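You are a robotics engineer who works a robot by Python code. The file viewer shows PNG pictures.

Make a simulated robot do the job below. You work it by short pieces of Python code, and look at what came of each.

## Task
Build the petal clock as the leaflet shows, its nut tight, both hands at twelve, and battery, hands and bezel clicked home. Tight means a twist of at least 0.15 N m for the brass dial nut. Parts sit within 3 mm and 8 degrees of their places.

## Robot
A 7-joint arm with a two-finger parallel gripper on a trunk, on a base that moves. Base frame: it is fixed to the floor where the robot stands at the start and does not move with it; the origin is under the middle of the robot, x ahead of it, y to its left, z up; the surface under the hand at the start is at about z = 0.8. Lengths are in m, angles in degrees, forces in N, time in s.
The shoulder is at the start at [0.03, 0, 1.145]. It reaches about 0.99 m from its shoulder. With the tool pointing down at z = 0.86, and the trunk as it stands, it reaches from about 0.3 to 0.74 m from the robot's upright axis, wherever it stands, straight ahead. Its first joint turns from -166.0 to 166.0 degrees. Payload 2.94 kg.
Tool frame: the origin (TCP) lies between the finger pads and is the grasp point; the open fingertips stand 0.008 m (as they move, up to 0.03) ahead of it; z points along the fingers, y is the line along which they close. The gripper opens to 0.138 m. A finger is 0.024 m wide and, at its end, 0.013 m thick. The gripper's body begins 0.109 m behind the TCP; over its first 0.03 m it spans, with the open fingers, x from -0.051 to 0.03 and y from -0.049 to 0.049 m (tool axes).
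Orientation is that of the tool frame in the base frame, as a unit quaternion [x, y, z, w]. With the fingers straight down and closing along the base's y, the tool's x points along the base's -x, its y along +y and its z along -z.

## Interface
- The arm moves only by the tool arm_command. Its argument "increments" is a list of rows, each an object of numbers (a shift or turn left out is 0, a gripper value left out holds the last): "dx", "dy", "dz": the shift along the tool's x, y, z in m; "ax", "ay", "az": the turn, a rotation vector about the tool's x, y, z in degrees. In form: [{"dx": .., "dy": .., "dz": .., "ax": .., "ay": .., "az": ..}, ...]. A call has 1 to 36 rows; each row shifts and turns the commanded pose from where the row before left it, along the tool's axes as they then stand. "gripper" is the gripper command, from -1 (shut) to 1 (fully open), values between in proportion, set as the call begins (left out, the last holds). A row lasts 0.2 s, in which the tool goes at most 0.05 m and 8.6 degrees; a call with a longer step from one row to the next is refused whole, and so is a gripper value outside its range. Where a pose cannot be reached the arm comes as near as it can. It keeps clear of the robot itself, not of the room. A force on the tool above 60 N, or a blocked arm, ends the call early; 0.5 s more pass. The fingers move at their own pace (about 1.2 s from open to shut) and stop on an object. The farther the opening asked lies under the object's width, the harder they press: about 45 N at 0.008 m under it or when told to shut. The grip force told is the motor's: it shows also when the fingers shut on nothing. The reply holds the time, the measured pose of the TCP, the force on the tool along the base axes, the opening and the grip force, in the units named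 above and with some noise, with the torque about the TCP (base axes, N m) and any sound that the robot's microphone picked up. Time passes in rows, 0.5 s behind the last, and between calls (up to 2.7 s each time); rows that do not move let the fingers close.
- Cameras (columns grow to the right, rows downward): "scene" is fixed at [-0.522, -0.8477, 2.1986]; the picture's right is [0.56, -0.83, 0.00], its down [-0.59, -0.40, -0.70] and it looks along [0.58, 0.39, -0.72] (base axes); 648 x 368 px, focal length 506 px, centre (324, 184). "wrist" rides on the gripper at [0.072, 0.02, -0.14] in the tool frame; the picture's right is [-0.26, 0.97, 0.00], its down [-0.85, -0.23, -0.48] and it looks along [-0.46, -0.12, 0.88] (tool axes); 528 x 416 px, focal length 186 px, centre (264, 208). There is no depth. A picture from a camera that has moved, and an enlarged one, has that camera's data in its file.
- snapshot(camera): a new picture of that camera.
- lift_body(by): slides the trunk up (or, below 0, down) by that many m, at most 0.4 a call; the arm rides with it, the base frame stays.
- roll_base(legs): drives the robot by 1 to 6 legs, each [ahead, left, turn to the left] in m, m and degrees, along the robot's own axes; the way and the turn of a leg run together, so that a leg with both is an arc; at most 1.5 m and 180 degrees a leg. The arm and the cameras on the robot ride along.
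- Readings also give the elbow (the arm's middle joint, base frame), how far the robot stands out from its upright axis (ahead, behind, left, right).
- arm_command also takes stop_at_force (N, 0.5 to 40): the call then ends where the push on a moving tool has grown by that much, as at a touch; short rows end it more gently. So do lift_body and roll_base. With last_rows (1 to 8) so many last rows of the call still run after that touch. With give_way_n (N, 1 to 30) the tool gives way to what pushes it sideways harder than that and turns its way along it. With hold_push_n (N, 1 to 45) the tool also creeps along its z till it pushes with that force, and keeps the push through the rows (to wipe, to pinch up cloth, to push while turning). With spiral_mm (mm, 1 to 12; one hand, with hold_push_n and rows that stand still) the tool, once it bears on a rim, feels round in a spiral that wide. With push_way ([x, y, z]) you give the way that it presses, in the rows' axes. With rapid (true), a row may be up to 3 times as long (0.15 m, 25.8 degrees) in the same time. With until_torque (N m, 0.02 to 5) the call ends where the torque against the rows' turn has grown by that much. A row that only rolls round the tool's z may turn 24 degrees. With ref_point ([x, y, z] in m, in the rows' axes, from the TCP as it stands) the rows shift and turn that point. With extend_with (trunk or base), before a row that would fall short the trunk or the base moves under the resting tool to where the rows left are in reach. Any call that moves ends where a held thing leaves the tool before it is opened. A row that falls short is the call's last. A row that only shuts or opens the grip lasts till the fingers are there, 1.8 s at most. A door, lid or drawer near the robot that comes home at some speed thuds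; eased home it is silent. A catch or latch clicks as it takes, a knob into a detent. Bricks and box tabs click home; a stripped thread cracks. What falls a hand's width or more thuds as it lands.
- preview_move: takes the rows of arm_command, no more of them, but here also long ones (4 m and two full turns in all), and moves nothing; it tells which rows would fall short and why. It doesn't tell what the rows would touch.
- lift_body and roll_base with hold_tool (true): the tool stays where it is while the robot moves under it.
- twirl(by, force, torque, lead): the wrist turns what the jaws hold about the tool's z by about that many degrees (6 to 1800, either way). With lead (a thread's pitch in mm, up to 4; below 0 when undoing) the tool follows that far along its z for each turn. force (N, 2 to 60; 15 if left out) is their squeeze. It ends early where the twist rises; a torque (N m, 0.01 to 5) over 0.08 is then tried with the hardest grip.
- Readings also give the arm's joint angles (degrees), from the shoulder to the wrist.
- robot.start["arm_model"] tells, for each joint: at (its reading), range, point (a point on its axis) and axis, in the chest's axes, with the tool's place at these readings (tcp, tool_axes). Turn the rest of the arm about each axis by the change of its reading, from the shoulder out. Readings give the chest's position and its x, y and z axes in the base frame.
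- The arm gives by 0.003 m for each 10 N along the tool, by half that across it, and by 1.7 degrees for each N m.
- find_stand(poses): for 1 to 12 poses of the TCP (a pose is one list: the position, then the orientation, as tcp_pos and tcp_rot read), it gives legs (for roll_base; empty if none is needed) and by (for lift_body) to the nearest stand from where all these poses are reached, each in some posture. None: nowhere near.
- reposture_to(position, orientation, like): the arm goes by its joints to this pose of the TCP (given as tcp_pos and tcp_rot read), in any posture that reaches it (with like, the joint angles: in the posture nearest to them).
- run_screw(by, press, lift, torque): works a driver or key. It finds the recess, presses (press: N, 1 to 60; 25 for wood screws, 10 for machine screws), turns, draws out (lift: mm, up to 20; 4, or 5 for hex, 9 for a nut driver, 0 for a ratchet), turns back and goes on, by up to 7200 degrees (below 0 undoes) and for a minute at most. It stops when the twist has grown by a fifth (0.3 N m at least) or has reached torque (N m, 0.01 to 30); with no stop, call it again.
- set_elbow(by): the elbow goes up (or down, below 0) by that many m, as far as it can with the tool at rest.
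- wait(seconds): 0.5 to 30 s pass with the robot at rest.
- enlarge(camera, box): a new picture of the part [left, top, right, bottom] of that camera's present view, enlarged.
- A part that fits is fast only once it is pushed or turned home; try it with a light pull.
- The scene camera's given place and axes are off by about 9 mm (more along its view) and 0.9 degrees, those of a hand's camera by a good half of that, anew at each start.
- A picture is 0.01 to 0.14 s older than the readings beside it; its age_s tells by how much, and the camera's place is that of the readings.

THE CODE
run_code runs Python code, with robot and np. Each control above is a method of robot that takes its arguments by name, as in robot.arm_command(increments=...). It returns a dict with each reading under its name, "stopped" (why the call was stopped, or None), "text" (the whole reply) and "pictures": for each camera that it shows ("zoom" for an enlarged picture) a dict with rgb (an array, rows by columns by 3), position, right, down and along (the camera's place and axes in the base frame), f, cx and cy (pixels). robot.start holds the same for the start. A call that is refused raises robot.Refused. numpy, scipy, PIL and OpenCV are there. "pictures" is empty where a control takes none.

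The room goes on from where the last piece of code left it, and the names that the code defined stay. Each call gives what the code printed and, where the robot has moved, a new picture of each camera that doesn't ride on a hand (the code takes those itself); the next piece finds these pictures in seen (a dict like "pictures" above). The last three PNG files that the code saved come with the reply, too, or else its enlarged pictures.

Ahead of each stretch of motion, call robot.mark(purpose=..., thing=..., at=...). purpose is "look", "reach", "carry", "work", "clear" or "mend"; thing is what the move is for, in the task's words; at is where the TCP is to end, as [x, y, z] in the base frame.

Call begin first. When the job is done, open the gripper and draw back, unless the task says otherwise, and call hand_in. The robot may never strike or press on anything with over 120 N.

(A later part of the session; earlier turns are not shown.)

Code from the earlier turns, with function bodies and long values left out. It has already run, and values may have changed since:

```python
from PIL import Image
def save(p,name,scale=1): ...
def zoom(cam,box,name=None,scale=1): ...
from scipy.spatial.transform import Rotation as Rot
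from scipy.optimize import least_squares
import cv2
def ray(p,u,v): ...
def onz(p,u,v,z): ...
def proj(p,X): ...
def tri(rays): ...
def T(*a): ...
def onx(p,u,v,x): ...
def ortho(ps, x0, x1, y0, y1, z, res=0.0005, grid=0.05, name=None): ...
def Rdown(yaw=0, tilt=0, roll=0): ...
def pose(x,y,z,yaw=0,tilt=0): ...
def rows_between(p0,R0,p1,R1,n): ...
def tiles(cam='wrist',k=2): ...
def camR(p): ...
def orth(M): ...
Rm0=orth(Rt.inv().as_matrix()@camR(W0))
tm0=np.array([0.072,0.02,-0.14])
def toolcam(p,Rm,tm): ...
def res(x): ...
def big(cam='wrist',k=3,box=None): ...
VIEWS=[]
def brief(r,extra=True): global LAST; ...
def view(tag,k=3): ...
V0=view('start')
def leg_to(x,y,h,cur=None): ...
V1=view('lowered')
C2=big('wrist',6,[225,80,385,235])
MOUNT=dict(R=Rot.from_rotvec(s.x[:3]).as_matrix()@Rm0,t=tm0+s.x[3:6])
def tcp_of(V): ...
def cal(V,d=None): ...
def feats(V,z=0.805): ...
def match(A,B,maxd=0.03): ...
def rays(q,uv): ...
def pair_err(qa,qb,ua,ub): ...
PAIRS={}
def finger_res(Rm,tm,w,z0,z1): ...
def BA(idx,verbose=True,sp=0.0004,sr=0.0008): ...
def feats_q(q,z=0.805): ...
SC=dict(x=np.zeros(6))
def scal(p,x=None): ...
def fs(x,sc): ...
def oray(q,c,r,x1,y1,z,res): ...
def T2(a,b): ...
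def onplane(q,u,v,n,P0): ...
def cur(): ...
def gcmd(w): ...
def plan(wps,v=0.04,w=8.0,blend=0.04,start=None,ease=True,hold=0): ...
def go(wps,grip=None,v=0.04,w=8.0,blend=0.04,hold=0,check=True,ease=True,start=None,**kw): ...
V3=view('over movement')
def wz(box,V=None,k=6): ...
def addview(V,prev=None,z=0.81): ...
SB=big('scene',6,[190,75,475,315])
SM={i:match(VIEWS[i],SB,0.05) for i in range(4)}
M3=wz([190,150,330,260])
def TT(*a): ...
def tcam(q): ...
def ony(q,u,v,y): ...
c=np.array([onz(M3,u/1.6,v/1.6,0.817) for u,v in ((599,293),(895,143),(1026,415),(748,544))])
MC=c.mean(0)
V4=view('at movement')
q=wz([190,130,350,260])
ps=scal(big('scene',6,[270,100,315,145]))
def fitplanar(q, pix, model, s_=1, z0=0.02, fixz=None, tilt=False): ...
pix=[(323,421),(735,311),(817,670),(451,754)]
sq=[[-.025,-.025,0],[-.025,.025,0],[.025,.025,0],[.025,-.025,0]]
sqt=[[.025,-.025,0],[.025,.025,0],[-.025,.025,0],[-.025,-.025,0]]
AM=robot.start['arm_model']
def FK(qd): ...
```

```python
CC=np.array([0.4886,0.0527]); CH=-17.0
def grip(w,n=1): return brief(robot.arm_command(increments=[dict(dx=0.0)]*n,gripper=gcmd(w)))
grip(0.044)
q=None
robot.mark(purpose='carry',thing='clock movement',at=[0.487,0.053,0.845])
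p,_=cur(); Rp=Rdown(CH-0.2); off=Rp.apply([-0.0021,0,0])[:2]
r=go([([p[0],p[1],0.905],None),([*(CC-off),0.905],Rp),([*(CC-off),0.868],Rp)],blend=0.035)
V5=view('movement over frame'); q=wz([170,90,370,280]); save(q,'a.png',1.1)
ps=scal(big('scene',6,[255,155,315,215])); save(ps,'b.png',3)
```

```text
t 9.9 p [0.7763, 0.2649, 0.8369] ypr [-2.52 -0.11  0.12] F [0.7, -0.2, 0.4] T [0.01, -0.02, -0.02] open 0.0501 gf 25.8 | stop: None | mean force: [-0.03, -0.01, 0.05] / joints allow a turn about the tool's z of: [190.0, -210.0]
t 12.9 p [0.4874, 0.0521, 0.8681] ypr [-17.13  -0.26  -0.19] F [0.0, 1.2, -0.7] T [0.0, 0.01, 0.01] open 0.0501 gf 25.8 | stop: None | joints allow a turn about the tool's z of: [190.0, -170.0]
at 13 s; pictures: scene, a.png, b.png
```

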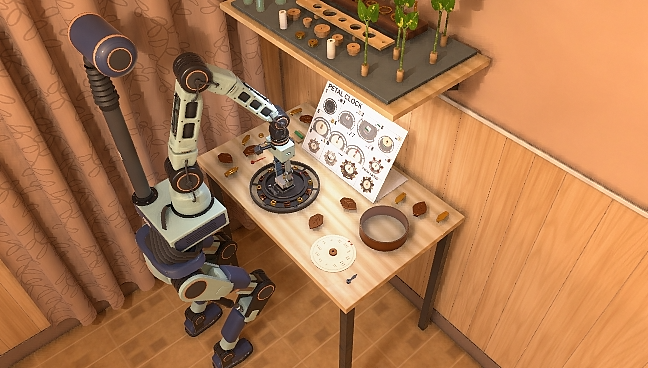

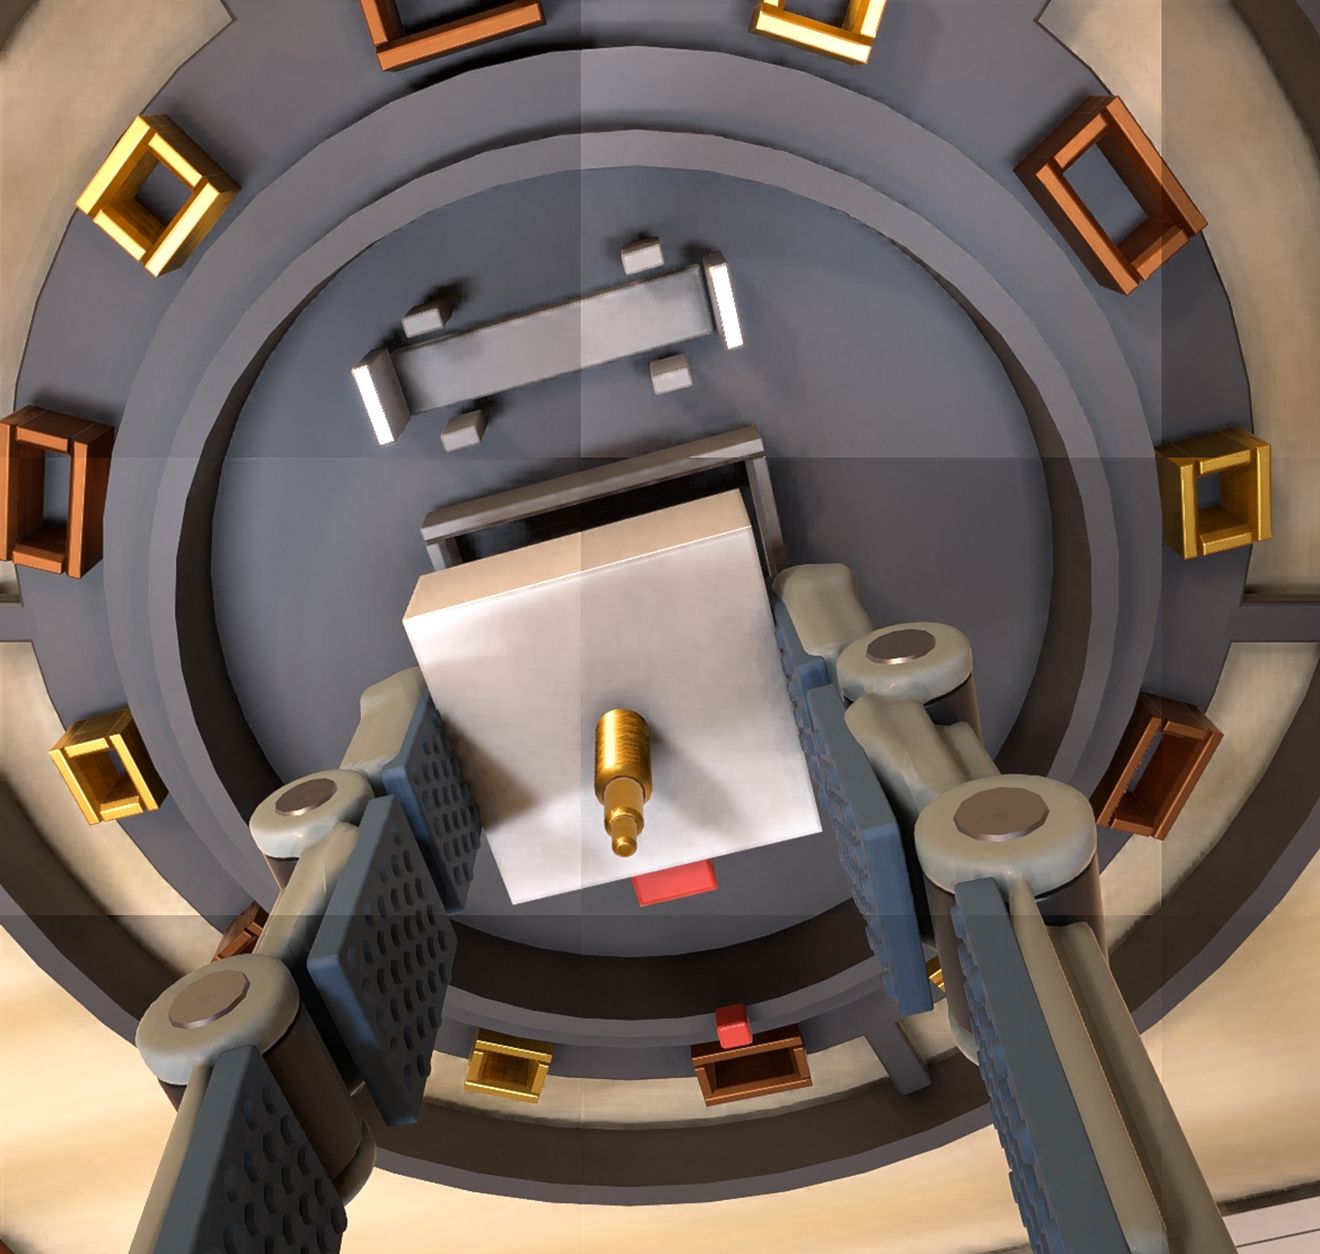

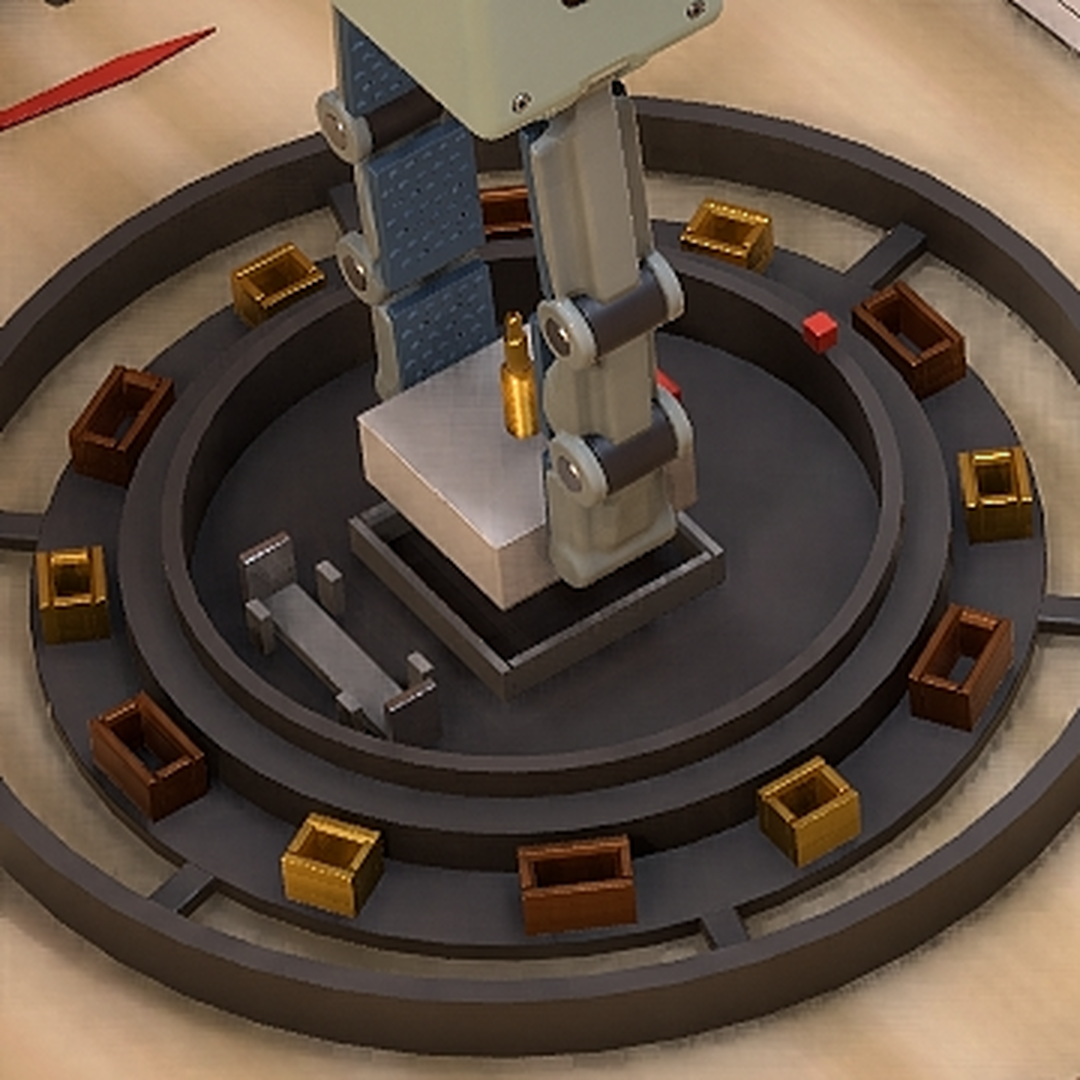

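```python
Q5=q
print('mov',fitplanar(q,[(403,622),(751,526),(822,831),(513,905)],sq,1.1,0.848), fitplanar(tcam(q),[(403,622),(751,526),(822,831),(513,905)],sqt,1.1,0.02))
print('frame',[onz(q,u/1.1,v/1.1,0.8152) for u,v in ((421,527),(762,438))])
def rect(q,pix,s_,z):
    c=np.array([onz(q,u/s_,v/s_,z) for u,v in pix]); return c.mean(0),np.linalg.norm(c-np.roll(c,1,0),axis=1)
for nm,pix in (('g5',[(143,117),(222,197),(156,275),(77,204)]),('g9',[(1192,463),(1269,442),(1270,539),(1194,558)]),('b8',[(1114,98),(1208,226),(1129,294),(1033,172)]),('b12',[(705,1069),(806,1047),(812,1085),(708,1105)])):
    c,l=rect(q,pix,1.1,0.818); d=c[:2]-CC; print(nm,c,l,np.linalg.norm(d),np.degrees(np.arctan2(d[1],d[0]))-CH)
def draw(q,polys,name,scale=1,col=(0,255,0)):
    im=Image.fromarray(np.asarray(q['rgb']).astype('uint8'))
    if scale!=1: im=im.resize((int(im.width*scale),int(im.height*scale)),Image.LANCZOS)
    a=np.array(im)
    for pl in polys:
        c=col
        if isinstance(pl,tuple): pl,c=pl
        uv=(proj(q,np.array(pl))*scale-0.5)*16; cv2.polylines(a,[np.round(uv).astype(np.int32)],True,c,1,cv2.LINE_AA,4)
    Image.fromarray(a).save(name)
def circ(c,r,z,n=64):
    t=np.linspace(0,2*np.pi,n,endpoint=False); return np.stack([c[0]+r*np.cos(t),c[1]+r*np.sin(t),np.full(n,z)],1)
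def box(c,yaw,lx,ly,z):
    return Rot.from_euler('z',yaw,degrees=True).apply(np.array([[1,1,0],[1,-1,0],[-1,-1,0],[-1,1,0]])*[lx/2,ly/2,0])+[c[0],c[1],z]
def hd(a): return np.array([np.cos(np.radians(a)),np.sin(np.radians(a))])
RS=0.0985; ZS=0.818
def casepolys(CC,CH,RS=None,ZS_=None):
    RS=RS or globals()['RS']; ZS_=ZS_ or ZS; out=[]
    for h in range(12):
        a=CH-30*h; out.append(box(CC+RS*hd(a),a,0.014,0.023 if h%2==0 else 0.014,ZS_))
    return out
pol=casepolys(CC,CH)+[box(CC,CH,0.057,0.057,0.8152),circ(CC,0.0715,0.827),circ(CC,0.076,0.827)]
draw(q,pol,'a.png',1.1); draw(ps,pol,'b.png',3)
```

```text
mov (array([  0.4891,   0.0512,   0.8484, -16.9525]), np.float64(0.6786486034482095)) (array([-0.0019, -0.0003,  0.0199, -0.1557]), np.float64(0.6500250535106034))
frame [array([0.4543, 0.035 , 0.8152]), array([0.4718, 0.0886, 0.8152])]
g5 [0.3952 0.0323 0.818 ] [0.0157 0.0136 0.0152 0.0133] 0.09563154258209482 -150.71319727095525
g9 [0.5202 0.1466 0.818 ] [0.0159 0.0117 0.0161 0.012 ] 0.09909963803641188 88.4157174559072
b8 [0.4694 0.1482 0.818 ] [0.0132 0.0231 0.0132 0.0232] 0.09737509629350037 118.3671134031237
b12 [0.5844 0.0237 0.818 ] [0.01   0.0211 0.0104 0.0221] 0.10014251307905955 0.138965678915838
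at 13 s; pictures: a.png, b.png
```

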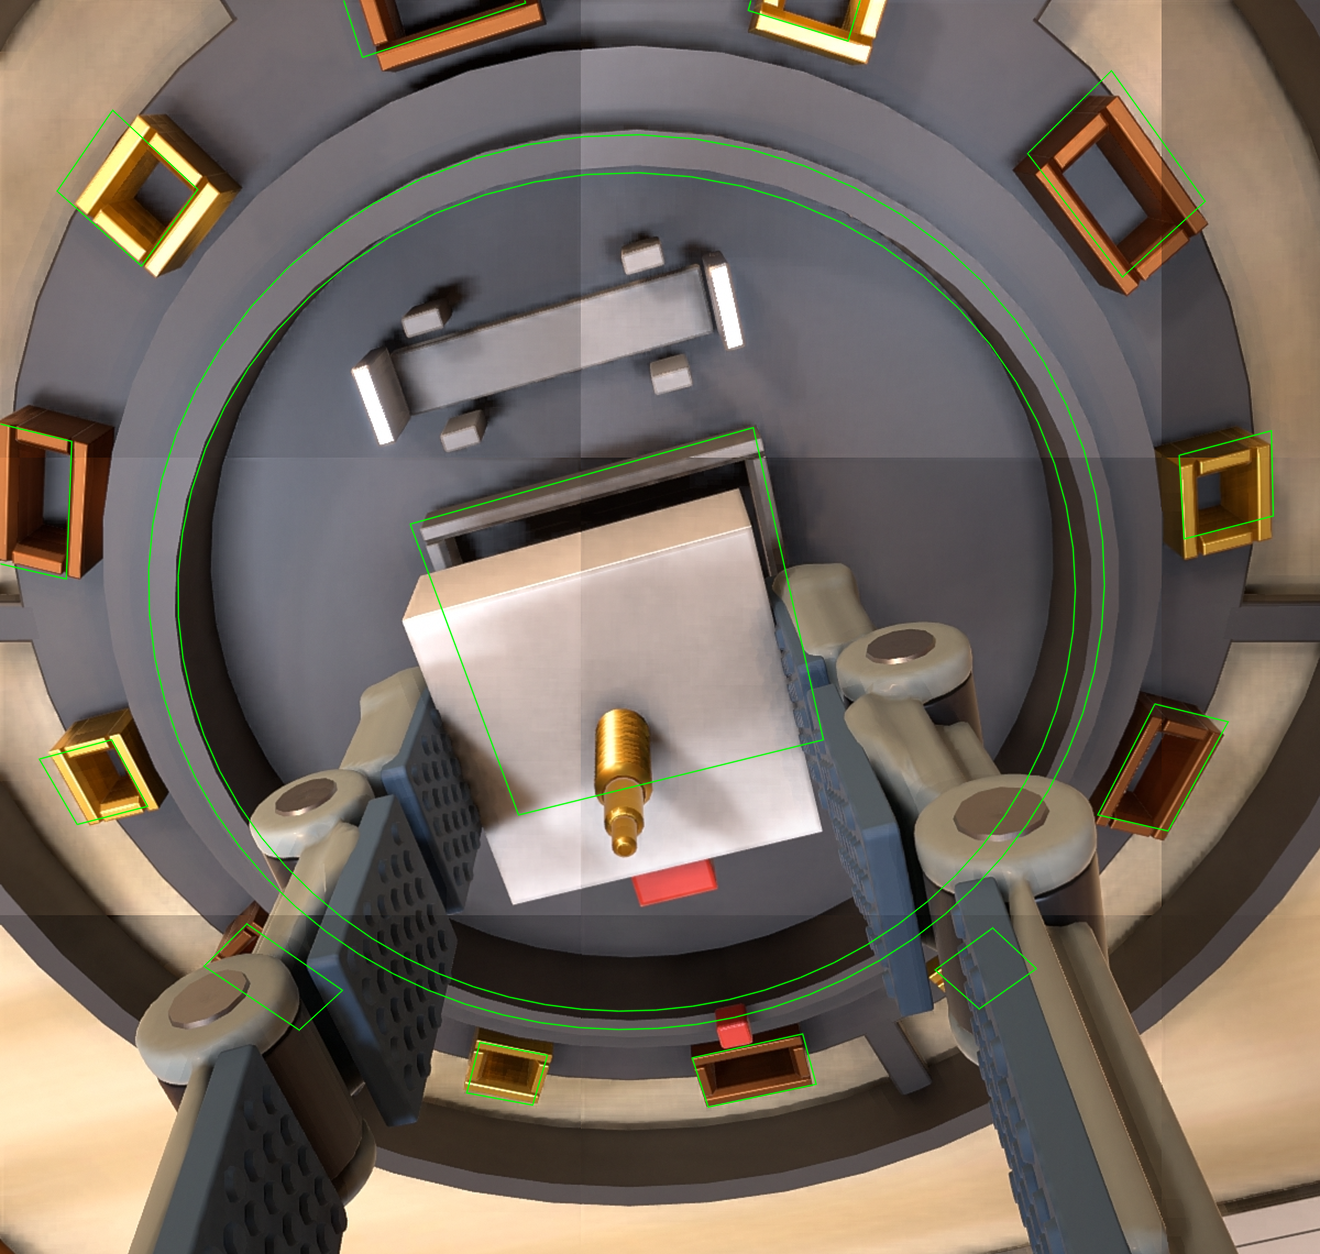

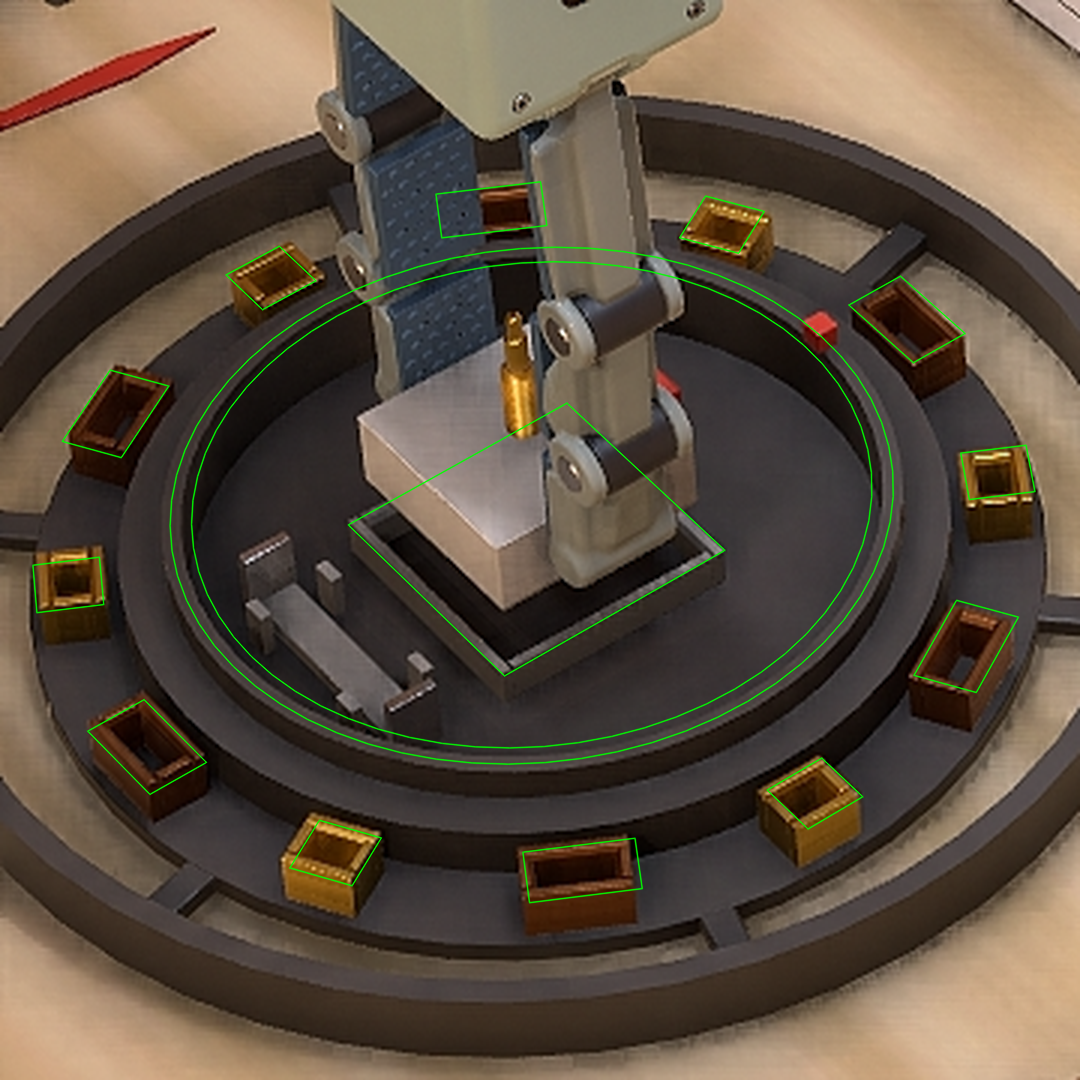

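```python
from scipy.spatial import ConvexHull
from scipy.ndimage import map_coordinates, gaussian_filter, gaussian_filter1d
def chroma(q):
    a=np.asarray(q['rgb']).astype(np.float32); a=cv2.GaussianBlur(a,(0,0),0.7); return (a[...,0]-a[...,2])/(a.sum(-1)+25)
def hull_meas(q,M,verts,N,thr,step=4,sign=1):
    # silhouette edge points of a convex body; returns (i,j,t,uv) : M falls from inside to outside
    uv=proj(q,verts); h=ConvexHull(uv).vertices; c=uv.mean(0); out=[]; H,W=M.shape
    for a,b in zip(h,np.roll(h,-1)):
        e=uv[b]-uv[a]; l=np.linalg.norm(e)
        if l<5: continue
        n=np.array([e[1],-e[0]])/l
        if n@(uv[a]-c)<0: n=-n
        for t in (np.arange(max(1,int(l/step)))+0.5)/max(1,int(l/step))*0.8+0.1:
            p=uv[a]+e*t; s=np.arange(-N-2,N+2.01,0.5); pts=p+np.outer(s,n)
            if pts.min()<1 or pts[:,0].max()>W-2 or pts[:,1].max()>H-2: continue
            pr=map_coordinates(M,[pts[:,1]-0.5,pts[:,0]-0.5],order=1); g=-sign*(pr[8:]-pr[:-8]); g2=-sign*gaussian_filter1d(pr,1.5,order=1)[4:-4]; k=int(np.argmax(g2))
            if g[k]<thr or k==0 or k==len(g)-1: continue
            d=0.5*(g2[k-1]-g2[k+1])/(g2[k-1]-2*g2[k]+g2[k+1]-1e-12)
            out.append((a,b,*(p+n*(s[4+k]+0.5*d))))
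    return np.array(out).reshape(-1,4)
def edge_res(q,verts,m):
    uv=proj(q,verts); A=uv[m[:,0].astype(int)]; B=uv[m[:,1].astype(int)]; e=B-A; e/=np.linalg.norm(e,axis=1,keepdims=True); d=m[:,2:]-A
    return e[:,0]*d[:,1]-e[:,1]*d[:,0]
def rob(e): return np.sign(e)*np.sqrt(np.log1p(e**2))
CM=np.array([0.4895,0.0531,np.radians(-17.2),0.0975,0.818,0.807,0.0128,0.0225,0.0150,0.0128])
def sockverts(m):
    out=[]
    for h in range(12):
        a=np.degrees(m[2])-30*h; lx,ly=(m[6],m[7]) if h%2==0 else (m[8],m[9]); c=m[:2]+m[3]*hd(a)
        out+= [box(c,a,lx,ly,m[4]),box(c,a,lx,ly,m[5])]
    return np.vstack(out)
def sock_meas(q,M,m,N,thr=0.16):
    Vv=sockverts(m); out=[]
    for h in range(12):
        vv=Vv[8*h:8*h+8]
        if ((vv-q['position'])@q['along']).min()<0.03: continue
        x=hull_meas(q,M,vv,N,thr); x[:,:2]+=8*h; out.append(x)
    return np.vstack(out)
addview(V5,[0,1,2],z=0.815)
print({k:len(v[0]) for k,v in PAIRS.items()})
CIM={0:V0,1:V1,2:C2,3:V3,5:V5}   # view index -> picture used for the sockets
CHR={i:chroma(p) for i,p in CIM.items()}; SBc=chroma(SB)
def fullBA(idx,Ns=(8,4,2.5),sp=0.0005,sr=0.001,quiet=False):
    global CM
    prs=[(i,j) for (i,j) in PAIRS if i in idx and j in idx and len(PAIRS[i,j][0])>10]
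    def setx(x):
        MOUNT['R']=Rot.from_rotvec(x[:3]).as_matrix()@Rm0; MOUNT['t']=tm0+x[3:6]
        return {i:x[25+6*k:31+6*k] for k,i in enumerate(idx)}
    x=np.r_[Rot.from_matrix(MOUNT['R']@Rm0.T).as_rotvec(),MOUNT['t']-tm0,0.0115,0.008,-0.025,CM,SC['x'],np.concatenate([VIEWS[i].get('adj',np.zeros(6)) for i in idx])]
    for N in Ns:
        A=setx(x); ms={i:sock_meas(cal(CIM[i],A[i]),CHR[i],x[9:19],N*CIM[i]['f']/558) for i in idx if i in CIM}; msS=sock_meas(scal(SB,x[19:25]),SBc,x[9:19],N)
        def f(x,rep=False):
            A=setx(x); Q={i:cal(VIEWS[i],A[i]) for i in idx}; qs=scal(SB,x[19:25]); out=[]; Vv=sockverts(x[9:19])
            for i,j in prs:
                e,_=pair_err(Q[i],Q[j],*PAIRS[i,j]); out.append(rob(e/0.4)*min(1,np.sqrt(100/len(e))))
            for i,(ua,ub) in SM.items():
                if len(ua)>10 and i in idx: e,_=pair_err(Q[i],qs,ua,ub); out.append(rob(e/0.3)*0.7)
            for i,m in ms.items():
                if len(m)<10: continue
                e=edge_res(cal(CIM[i],A[i]),Vv,m); out.append(rob(e/(N/4))*min(1,np.sqrt(100/len(e))))
                if rep: print('  view',i,len(e),np.percentile(np.abs(e),[50,80]),np.degrees(A[i][:3]),A[i][3:]*1000)
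            e=edge_res(qs,Vv,msS); out.append(rob(e/(N/4))*min(1,np.sqrt(100/len(e))))
            if rep: print('  scene',len(e),np.percentile(np.abs(e),[50,80]))
            a=x[25:].reshape(-1,6)
            return np.concatenate(out+[finger_res(MOUNT['R'],MOUNT['t'],*x[6:9]),x[:3]/0.008,x[3:6]/0.004,x[19:22]/0.012,x[22:25]/0.008,(a[:,:3]/sr).ravel(),(a[:,3:]/sp).ravel()])
        s=least_squares(f,x,x_scale=0.001,max_nfev=25); x=s.x
    if not quiet: f(x,True)
    A=setx(x); CM=x[9:19].copy(); SC['x']=x[19:25].copy()
    for i in idx:
        VIEWS[i]['adj']=A[i]
        if i in CIM: CIM[i]['adj']=A[i]
    sd=np.sqrt(np.diag(np.linalg.inv(s.jac.T@s.jac)))
    print('mount rot',np.degrees(x[:3]),'+-',np.degrees(sd[:3]),'t',MOUNT['t'],'+-',sd[3:6]); print('case',CM,np.degrees(CM[2]),'scene',np.degrees(x[19:22]),x[22:25])
fullBA([0,1,2,3,5])
q=cal(Q5,V5['adj']); print('mov',fitplanar(q,[(403,622),(751,526),(822,831),(513,905)],sq,1.1,0.848)); print('frame',[onz(q,u/1.1,v/1.1,0.8152) for u,v in ((421,527),(762,438))],box(CM[:2],np.degrees(CM[2]),0.057,0.057,0)[2:])
```

```text
{(0, 1): 340, (0, 2): 184, (1, 2): 155, (0, 3): 3, (1, 3): 2, (2, 3): 5, (0, 5): 33, (1, 5): 32, (2, 5): 68}
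  view 0 155 [0.5548 1.348 ] [-0.0043 -0.054   0.0066] [-0.4708 -0.2472  0.3618]
  view 1 177 [0.4574 1.2671] [ 0.027  -0.0244  0.0039] [ 0.4301 -0.4807 -0.1404]
  view 2 521 [0.4514 1.0345] [ 0.0268 -0.0151 -0.0018] [ 0.098   0.5024 -0.8122]
  view 3 229 [0.5087 1.6188] [-0.0323  0.0705  0.0224] [-0.1667 -0.0799  0.4387]
  view 5 399 [0.4218 0.7729] [-0.0038 -0.0068 -0.0488] [0.1203 0.29   0.1949]
  scene 245 [0.3013 0.8222]
mount rot [-0.2009 -0.5675  0.4255] +- [0.0443 0.0507 0.0576] t [ 0.0768  0.0201 -0.1419] +- [0.0002 0.0002 0.001 ]
case [ 0.4907  0.053  -0.3105  0.0978  0.8182  0.8062  0.0135  0.0223  0.0139  0.0155] -17.79056490685238 scene [ 0.7192  0.3796 -0.0751] [-0.0021  0.0046 -0.0108]
mov (array([  0.4893,   0.0515,   0.8488, -17.013 ]), np.float64(0.8729544377146112))
frame [array([0.4547, 0.0351, 0.8152]), array([0.4723, 0.0888, 0.8152])] [[0.4549 0.0346 0.    ]
 [0.4723 0.0889 0.    ]]
at 13 s; pictures: none, as the robot has not moved
```

```python
CC=CM[:2].copy(); CH=float(np.degrees(CM[2]))
def ypr(R=None):
    R=R or cur()[1]; return (R*Rot.from_quat([0,1,0,0]).inv()).as_euler('ZYX',degrees=True)
p,R=cur(); tgt=p+[0.0014,0.0015,0]; Rt_=Rdown(ypr()[0]-0.8); print(tgt,ypr(Rt_))
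r=go([([tgt[0],tgt[1],0.8555],Rt_)],v=0.01)
err=tgt[:2]-cur()[0][:2]; print('err',err)
if np.linalg.norm(err)<0.0008:
    r=go([([tgt[0],tgt[1],0.8405],None)],v=0.003,stop_at_force=5,hold=0)
V6=view('movement down'); q=wz([170,90,370,280]); save(q,'a.png',0.9)
```

```text
[0.4888 0.0536 0.8681] [-17.9347   0.       0.    ]
t 13.8 p [0.4875, 0.0542, 0.8563] ypr [-18.06   0.11  -0.02] F [0.3, 0.1, -1.0] T [0.01, 0.0, 0.02] open 0.0501 gf 26.0 | stop: None | joints allow a turn about the tool's z of: [240.0, -220.0]
err [ 0.0013 -0.0006]
at 14 s; pictures: scene, a.png
```

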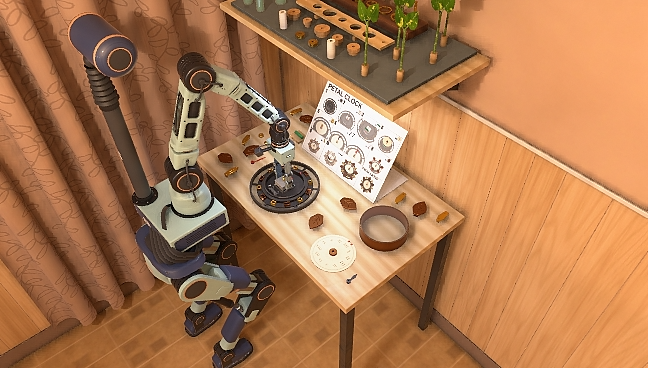

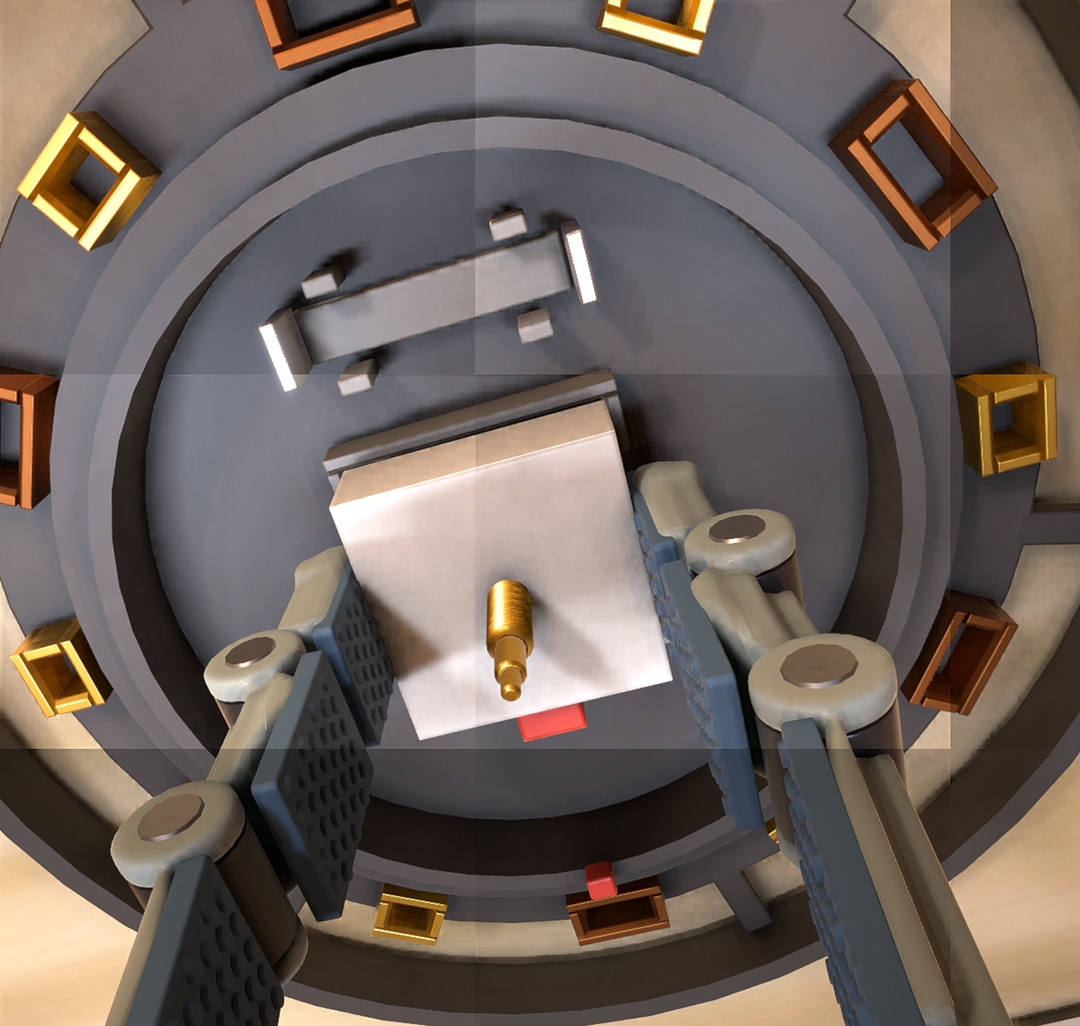

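```python
def locate(V,pic=None,Ns=(7,3.5,2.5),thr=0.16,verbose=True,skip=()):
    pic=pic or V; M=chroma(pic); x=np.zeros(6); Vv=sockverts(CM)
    for N in Ns:
        m=sock_meas(cal(pic,x),M,CM,N*pic['f']/558,thr)
        m=m[[int(a)//8 not in skip for a in m[:,0]]]
        f=lambda x:np.r_[rob(edge_res(cal(pic,x),Vv,m)/(N/4*pic['f']/558))*min(1,np.sqrt(100/len(m))),x[:3]/0.0012,x[3:]/0.001]
        x=least_squares(f,x,x_scale=0.001).x
    e=edge_res(cal(pic,x),Vv,m); V['adj']=x; pic['adj']=x
    pt,Rt=tcp_of(V); pt=pt+x[3:]; R=Rot.from_rotvec(x[:3])*Rot.from_matrix(Rt)
    if verbose: print('locate',len(e),np.percentile(np.abs(e),[50,80]),'adj',np.degrees(x[:3]),x[3:]*1000,'tool',pt,ypr(R))
    return pt,R
pt,R=locate(V6); mv=pt+R.apply([-0.0019,-0.0003,0.0199]); print(mv,CC-mv[:2])
p,_=cur(); tgt=p[:2]+(CC-mv[:2])
r=go([([tgt[0],tgt[1],p[2]-0.002],None),([tgt[0],tgt[1],0.8405],None)],v=0.003,blend=0,stop_at_force=5,ease=False)
V7=view('movement down'); pt,R=locate(V7); print(pt+R.apply([-0.0019,-0.0003,0.0199])); q=wz([210,140,340,260]); save(q,'a.png',1)
```

```text
locate 415 [0.3737 0.781 ] adj [-0.0191 -0.0599 -0.1059] [ 0.4765  0.5501 -0.1896] tool [0.488  0.0548 0.8561] [-18.1643   0.0502  -0.0175]
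[0.4897 0.0539 0.8362] [ 0.0011 -0.0008]
t 15.3 p [0.4901, 0.0531, 0.8464] ypr [-17.95   0.13   0.1 ] F [-1.2, -0.7, 0.1] T [0.01, 0.02, 0.04] open 0.0501 gf 25.7 | stop: stopped in row 5: the force on the tool changed by as much as was asked; the commanded pose now lies on the row's line, as far along as the tool got | joints allow a turn about the tool's z of: [240.0, -220.0] / stopped in row 5: the force on the tool changed by as much as was asked; the commanded pose now lies on the row's line, as far along as the tool got
locate 456 [0.4274 0.8364] adj [-0.0622 -0.053  -0.1513] [-0.2948  0.7873  0.716 ] tool [0.4898 0.0539 0.8471] [-18.0966   0.0614   0.0526]
[0.4915 0.053  0.8272]
at 15 s; pictures: scene, a.png
```

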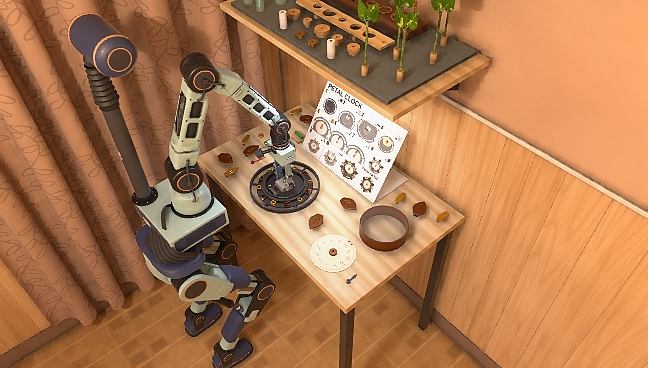

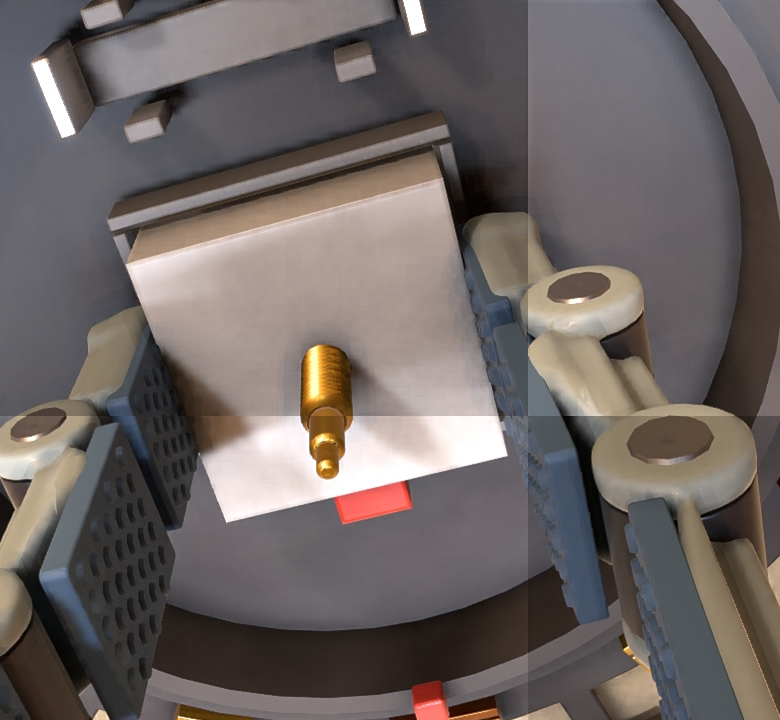

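```python
ps=scal(big('scene',6,[268,168,302,200])); draw(ps,[box(CC,CH,0.05,0.05,0.8245),(box(CC,CH,0.057,0.057,0.8065),(255,0,0))],'b.png',4.5)
print(fitplanar(q,[(126,266),(443,179),(507,456),(226,522)],sq,1,0.826,tilt=True),fitplanar(tcam(q),[(126,266),(443,179),(507,456),(226,522)],sqt,1,0.02,tilt=True))
```

```text
(array([  0.4916,   0.053 ,   0.8275, -18.0817,  -0.0833,   0.3764]), np.float64(0.6229269191677531)) (array([-0.002 , -0.0003,  0.0196, -0.0147,  0.1359,  0.315 ]), np.float64(0.6229269625962388))
at 15 s; pictures: b.png
```

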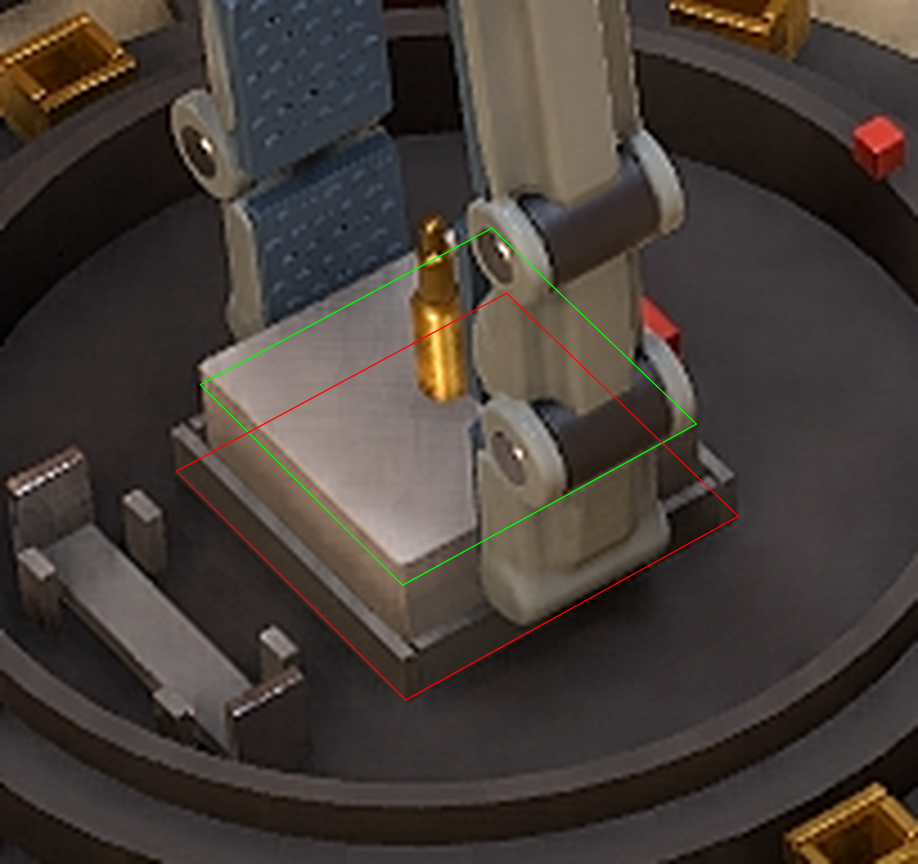

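```python
p,_=cur()
r=go([(p+[-0.0007,0,-0.003],None)],v=0.0015,ease=False,hold=3)
```

```text
t 16.6 p [0.49, 0.0531, 0.8463] ypr [-17.95   0.     0.  ] F [-2.2, 0.5, 5.6] T [0.06, -0.02, 0.04] open 0.0501 gf 26.0 | stop: None | mean force: [-0.86, 0.68, 5.2] / joints allow a turn about the tool's z of: [240.0, -220.0]
at 17 s; pictures: scene
```

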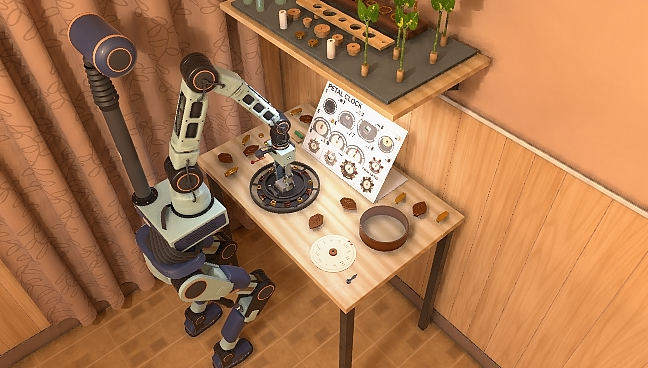

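```python
def gray(q): return cv2.GaussianBlur(np.asarray(q['rgb']).astype(np.float32).mean(-1),(0,0),0.7)
def rings(q,c,z,rr,angs):
    M=gray(q); out=[]
    for a in angs:
        X=np.c_[np.outer(rr,hd(a))+c,np.full(len(rr),z)]; uv=proj(q,X); out.append(map_coordinates(M,[uv[:,1]-0.5,uv[:,0]-0.5],order=1))
    return np.array(out)
import matplotlib; matplotlib.use('Agg')
```

```text
Traceback (most recent call last):
  File "code29", line 7, in <module>
    import matplotlib; matplotlib.use('Agg')
    ^^^^^^^^^^^^^^^^^
ModuleNotFoundError: No module named 'matplotlib'
at 17 s; pictures: none, as the robot has not moved
```

```python
def circ_meas(q,M,c,r,z,N,sign=0,thr=3,n=120,angs=None):
    out=[]; H,W=M.shape
    for a in (np.linspace(0,360,n,endpoint=False) if angs is None else angs):
        X=np.r_[c+r*hd(a),z]
        if (X-q['position'])@q['along']<0.03: continue
        p=proj(q,X); t=proj(q,np.r_[c+r*hd(a+0.5),z])-p; t/=np.linalg.norm(t); nn=np.array([t[1],-t[0]])
        if nn@(proj(q,np.r_[c+(r+0.001)*hd(a),z])-p)<0: nn=-nn
        s=np.arange(-N-2,N+2.01,0.5); pts=p+np.outer(s,nn)
        if pts.min()<1 or pts[:,0].max()>W-2 or pts[:,1].max()>H-2: continue
        pr=map_coordinates(M,[pts[:,1]-0.5,pts[:,0]-0.5],order=1); g=pr[8:]-pr[:-8]; g2=gaussian_filter1d(pr,1.5,order=1)[4:-4]
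        g,g2=(np.abs(g),np.abs(g2)) if sign==0 else (sign*g,sign*g2); k=int(np.argmax(g2))
        if g[k]<thr or k==0 or k==len(g)-1: continue
        d=0.5*(g2[k-1]-g2[k+1])/(g2[k-1]-2*g2[k]+g2[k+1]-1e-12); out.append(p+nn*(s[4+k]+0.5*d))
    return np.array(out).reshape(-1,2)
def uv_onz(q,uv,z):
    d=rays(q,uv); o=np.array(q['position']); return o+d*((z-o[2])/d[:,2])[:,None]
def fitcircle(qs,c,r,z,sign=0,Ns=(8,4,2.5),free='xyrz',thr=3,Ms=None,angs=None):
    Ms=Ms or [gray(q) for q in qs]; x=np.r_[c,r,z]; fr=[i for i,k in enumerate('xyrz') if k in free]
    for N in Ns:
        ms=[circ_meas(q,M,x[:2],x[2],x[3],N,sign,thr,angs=angs) for q,M in zip(qs,Ms)]
        def f(y,raw=False):
            w=x.copy(); w[fr]=y; e=np.concatenate([np.linalg.norm(uv_onz(q,m,w[3])[:,:2]-w[:2],axis=1)-w[2] for q,m in zip(qs,ms) if len(m)])
            return e if raw else rob(e/(N*0.00005))
        y=least_squares(f,x[fr],x_scale=0.001).x; e=f(y,True); x[fr]=y
    return x,[len(m) for m in ms],round(float(np.median(np.abs(e)))*1000,3)
qs_=[cal(C2),cal(Q5,V5['adj']),scal(SB)]
print('wall inner',fitcircle(qs_,CC,0.073,0.824,+1)); print('wall outer',fitcircle(qs_,CC,0.0775,0.824,-1))
print('ledge',fitcircle(qs_,CC,0.087,0.818,-1)); print('outer ring out',fitcircle(qs_,CC,0.134,0.819,+1)); print('outer ring in',fitcircle(qs_,CC,0.127,0.819,0))
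qa,qb=cal(Q5,V5['adj']),scal(big('scene',6,[255,155,315,215]))
def tocase(X): 
    d=np.array(X[:2])-CC; return np.array([d@hd(CH),d@hd(CH+90),X[2]])
for nm,a,b in (('p1',(671,379),(328,570)),('p2',(461,437),(418,662)),('p3',(642,261),(258,609)),('p4',(424,323),(349,700)),('eL',(726,306),(265,545)),('eR',(374,406),(411,693)),('pin',(735,1033),(820,324)),('frameNR',(421,527),(505,673)),('frameNL',(762,438),(351,524)),('bed',(700,266),(262,603))):
    X,e=TT((qa,1.1,*a),(qb,3,*b)); print(nm,tocase(X),e)
```

```text
wall inner (array([0.4908, 0.053 , 0.0738, 0.8258]), [113, 99, 119], 0.066)
wall outer (array([0.4908, 0.053 , 0.078 , 0.8257]), [113, 100, 111], 0.071)
ledge (array([0.4909, 0.053 , 0.0878, 0.8177]), [108, 103, 114], 0.089)
outer ring out (array([0.4907, 0.0531, 0.1335, 0.818 ]), [112, 36, 72], 0.084)
outer ring in (array([0.4909, 0.0531, 0.1277, 0.8177]), [102, 38, 109], 0.114)
p1 [-0.0414  0.0167  0.8176] 0.12
p2 [-0.0413 -0.0168  0.8171] 0.08
p3 [-0.0588  0.0167  0.8172] 0.39
p4 [-0.0586 -0.0168  0.8171] 0.0
eL [-0.0501  0.0268  0.8227] 0.33
eR [-0.0498 -0.0272  0.8218] 0.26
pin [0.0752 0.0001 0.8312] 0.22
frameNR [-0.0281 -0.0284  0.8143] 0.88
frameNL [-0.028   0.0285  0.8135] 0.09
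bed [-0.0542  0.0247  0.8093] 1.13
at 17 s; pictures: 234_zoom.png
```

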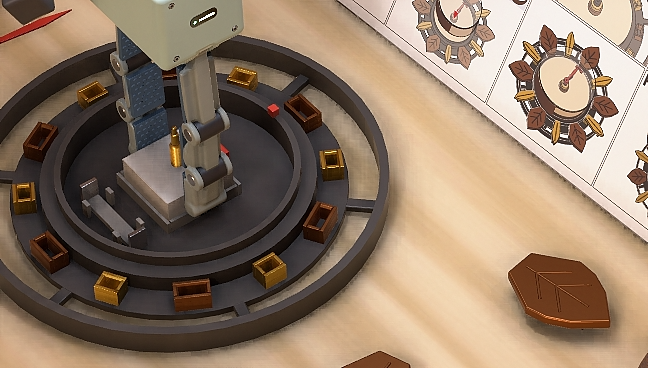

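```python
robot.mark(purpose='clear',thing='clock movement',at=[0.49,0.053,0.90])
p,_=cur()
r=go([(p+[0,0,0.003],None)],grip=0.064,v=0.003,ease=False,hold=1)
V8=view('released'); pt,R=locate(V8); Q8=wz([210,140,340,260]); save(Q8,'a.png',1)
ps=scal(big('scene',6,[268,168,302,200])); draw(ps,[box(CC,CH,0.05,0.05,0.8242)],'b.png',4)
```

```text
t 17.3 p [0.4884, 0.0538, 0.8475] ypr [-17.95   0.     0.  ] F [-0.3, -0.2, -0.8] T [-0.02, -0.04, -0.01] open 0.0642 gf 0.1 | stop: None | joints allow a turn about the tool's z of: [240.0, -220.0]
locate 439 [0.3983 0.7466] adj [-0.0339 -0.0573 -0.132 ] [ 0.3454  0.6062 -0.1411] tool [0.4887 0.0544 0.8474] [-18.0773  -0.0649  -0.0145]
at 17 s; pictures: scene, a.png, b.png
```

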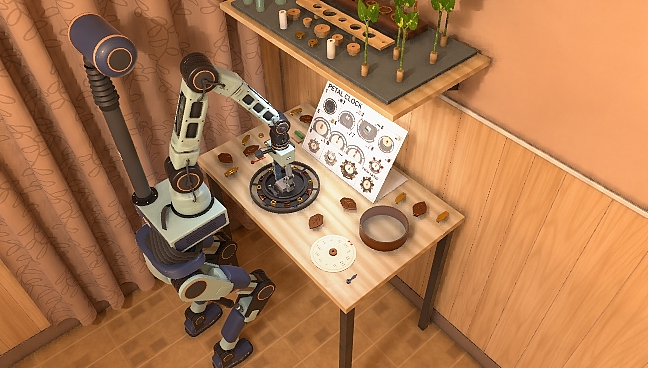

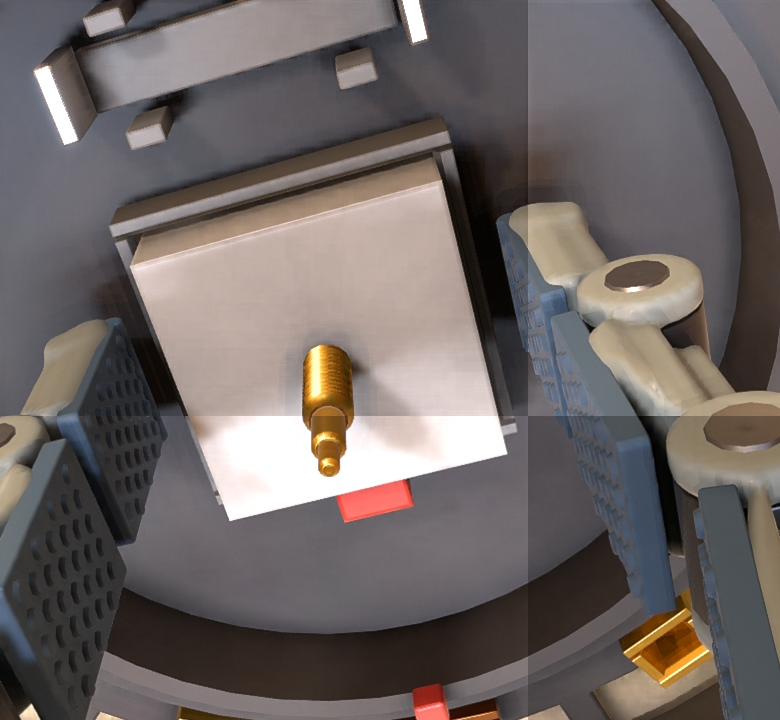

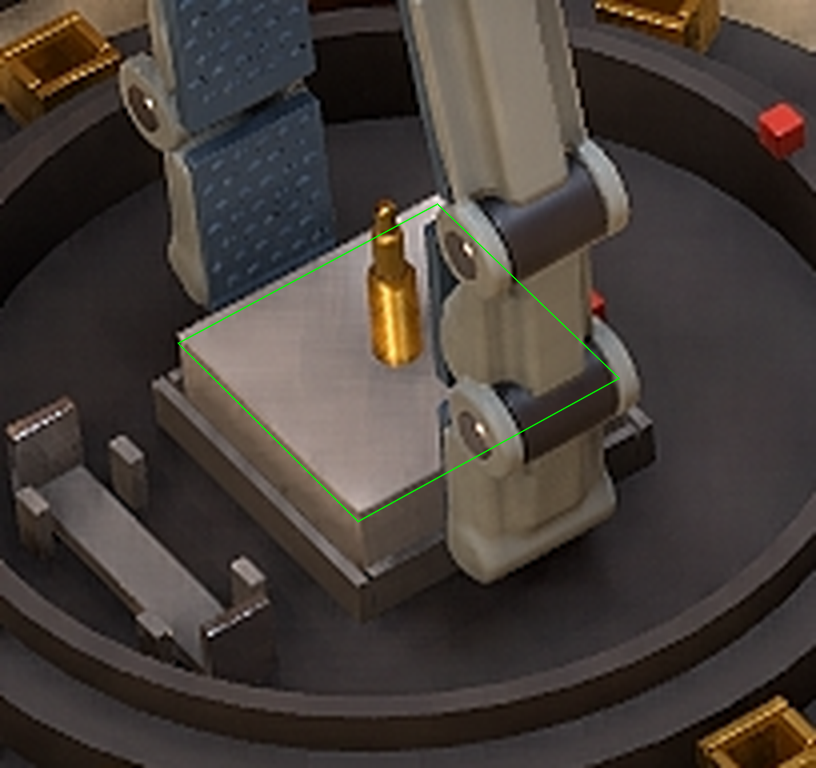

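```python
print(fitplanar(Q8,[(132,267),(441,181),(507,454),(230,521)],sq,1,0.826,tilt=True))
for nm,a,b in (('nr',(132,267),(357,512)),('nl',(441,181),(178,334)),('fl',(507,454),(438,195)),('tip',(329,468),(385,206)),('step2',(329,448),(388,240)),('step1',(328,420),(392,279))):
    X,e=TT((Q8,1,*a),(ps,4,*b)); print(nm,tocase(X),e)
M3=cal(M3,V3['adj']); 
Q4=dict(V4); Q4=cal(V4)
sb=scal(big('scene',6,[285,120,315,145]))
a=ortho(M3,0.71,0.79,0.13,0.23,0.815,res=0.0002,grid=0.01); b=ortho(sb,0.71,0.79,0.13,0.23,0.815,res=0.0002,grid=0.01); c=ortho(Q4,0.71,0.79,0.13,0.23,0.815,res=0.0002,grid=0.01)
Image.fromarray(np.hstack([a,b,c])).save('a.png')
```

```text
(array([  0.492 ,   0.053 ,   0.8246, -17.7446,  -0.2034,  -0.9019]), np.float64(0.5445011984968176))
nr [-0.0243 -0.0243  0.8255] 0.49
nl [-0.0245  0.0253  0.8259] 0.27
fl [0.0256 0.0254 0.8258] 0.23
tip [0.0006 0.0004 0.8579] 0.15
step2 [0.0008 0.0002 0.851 ] 0.96
step1 [0.0009 0.0001 0.8424] 1.16
at 17 s; pictures: a.png
```

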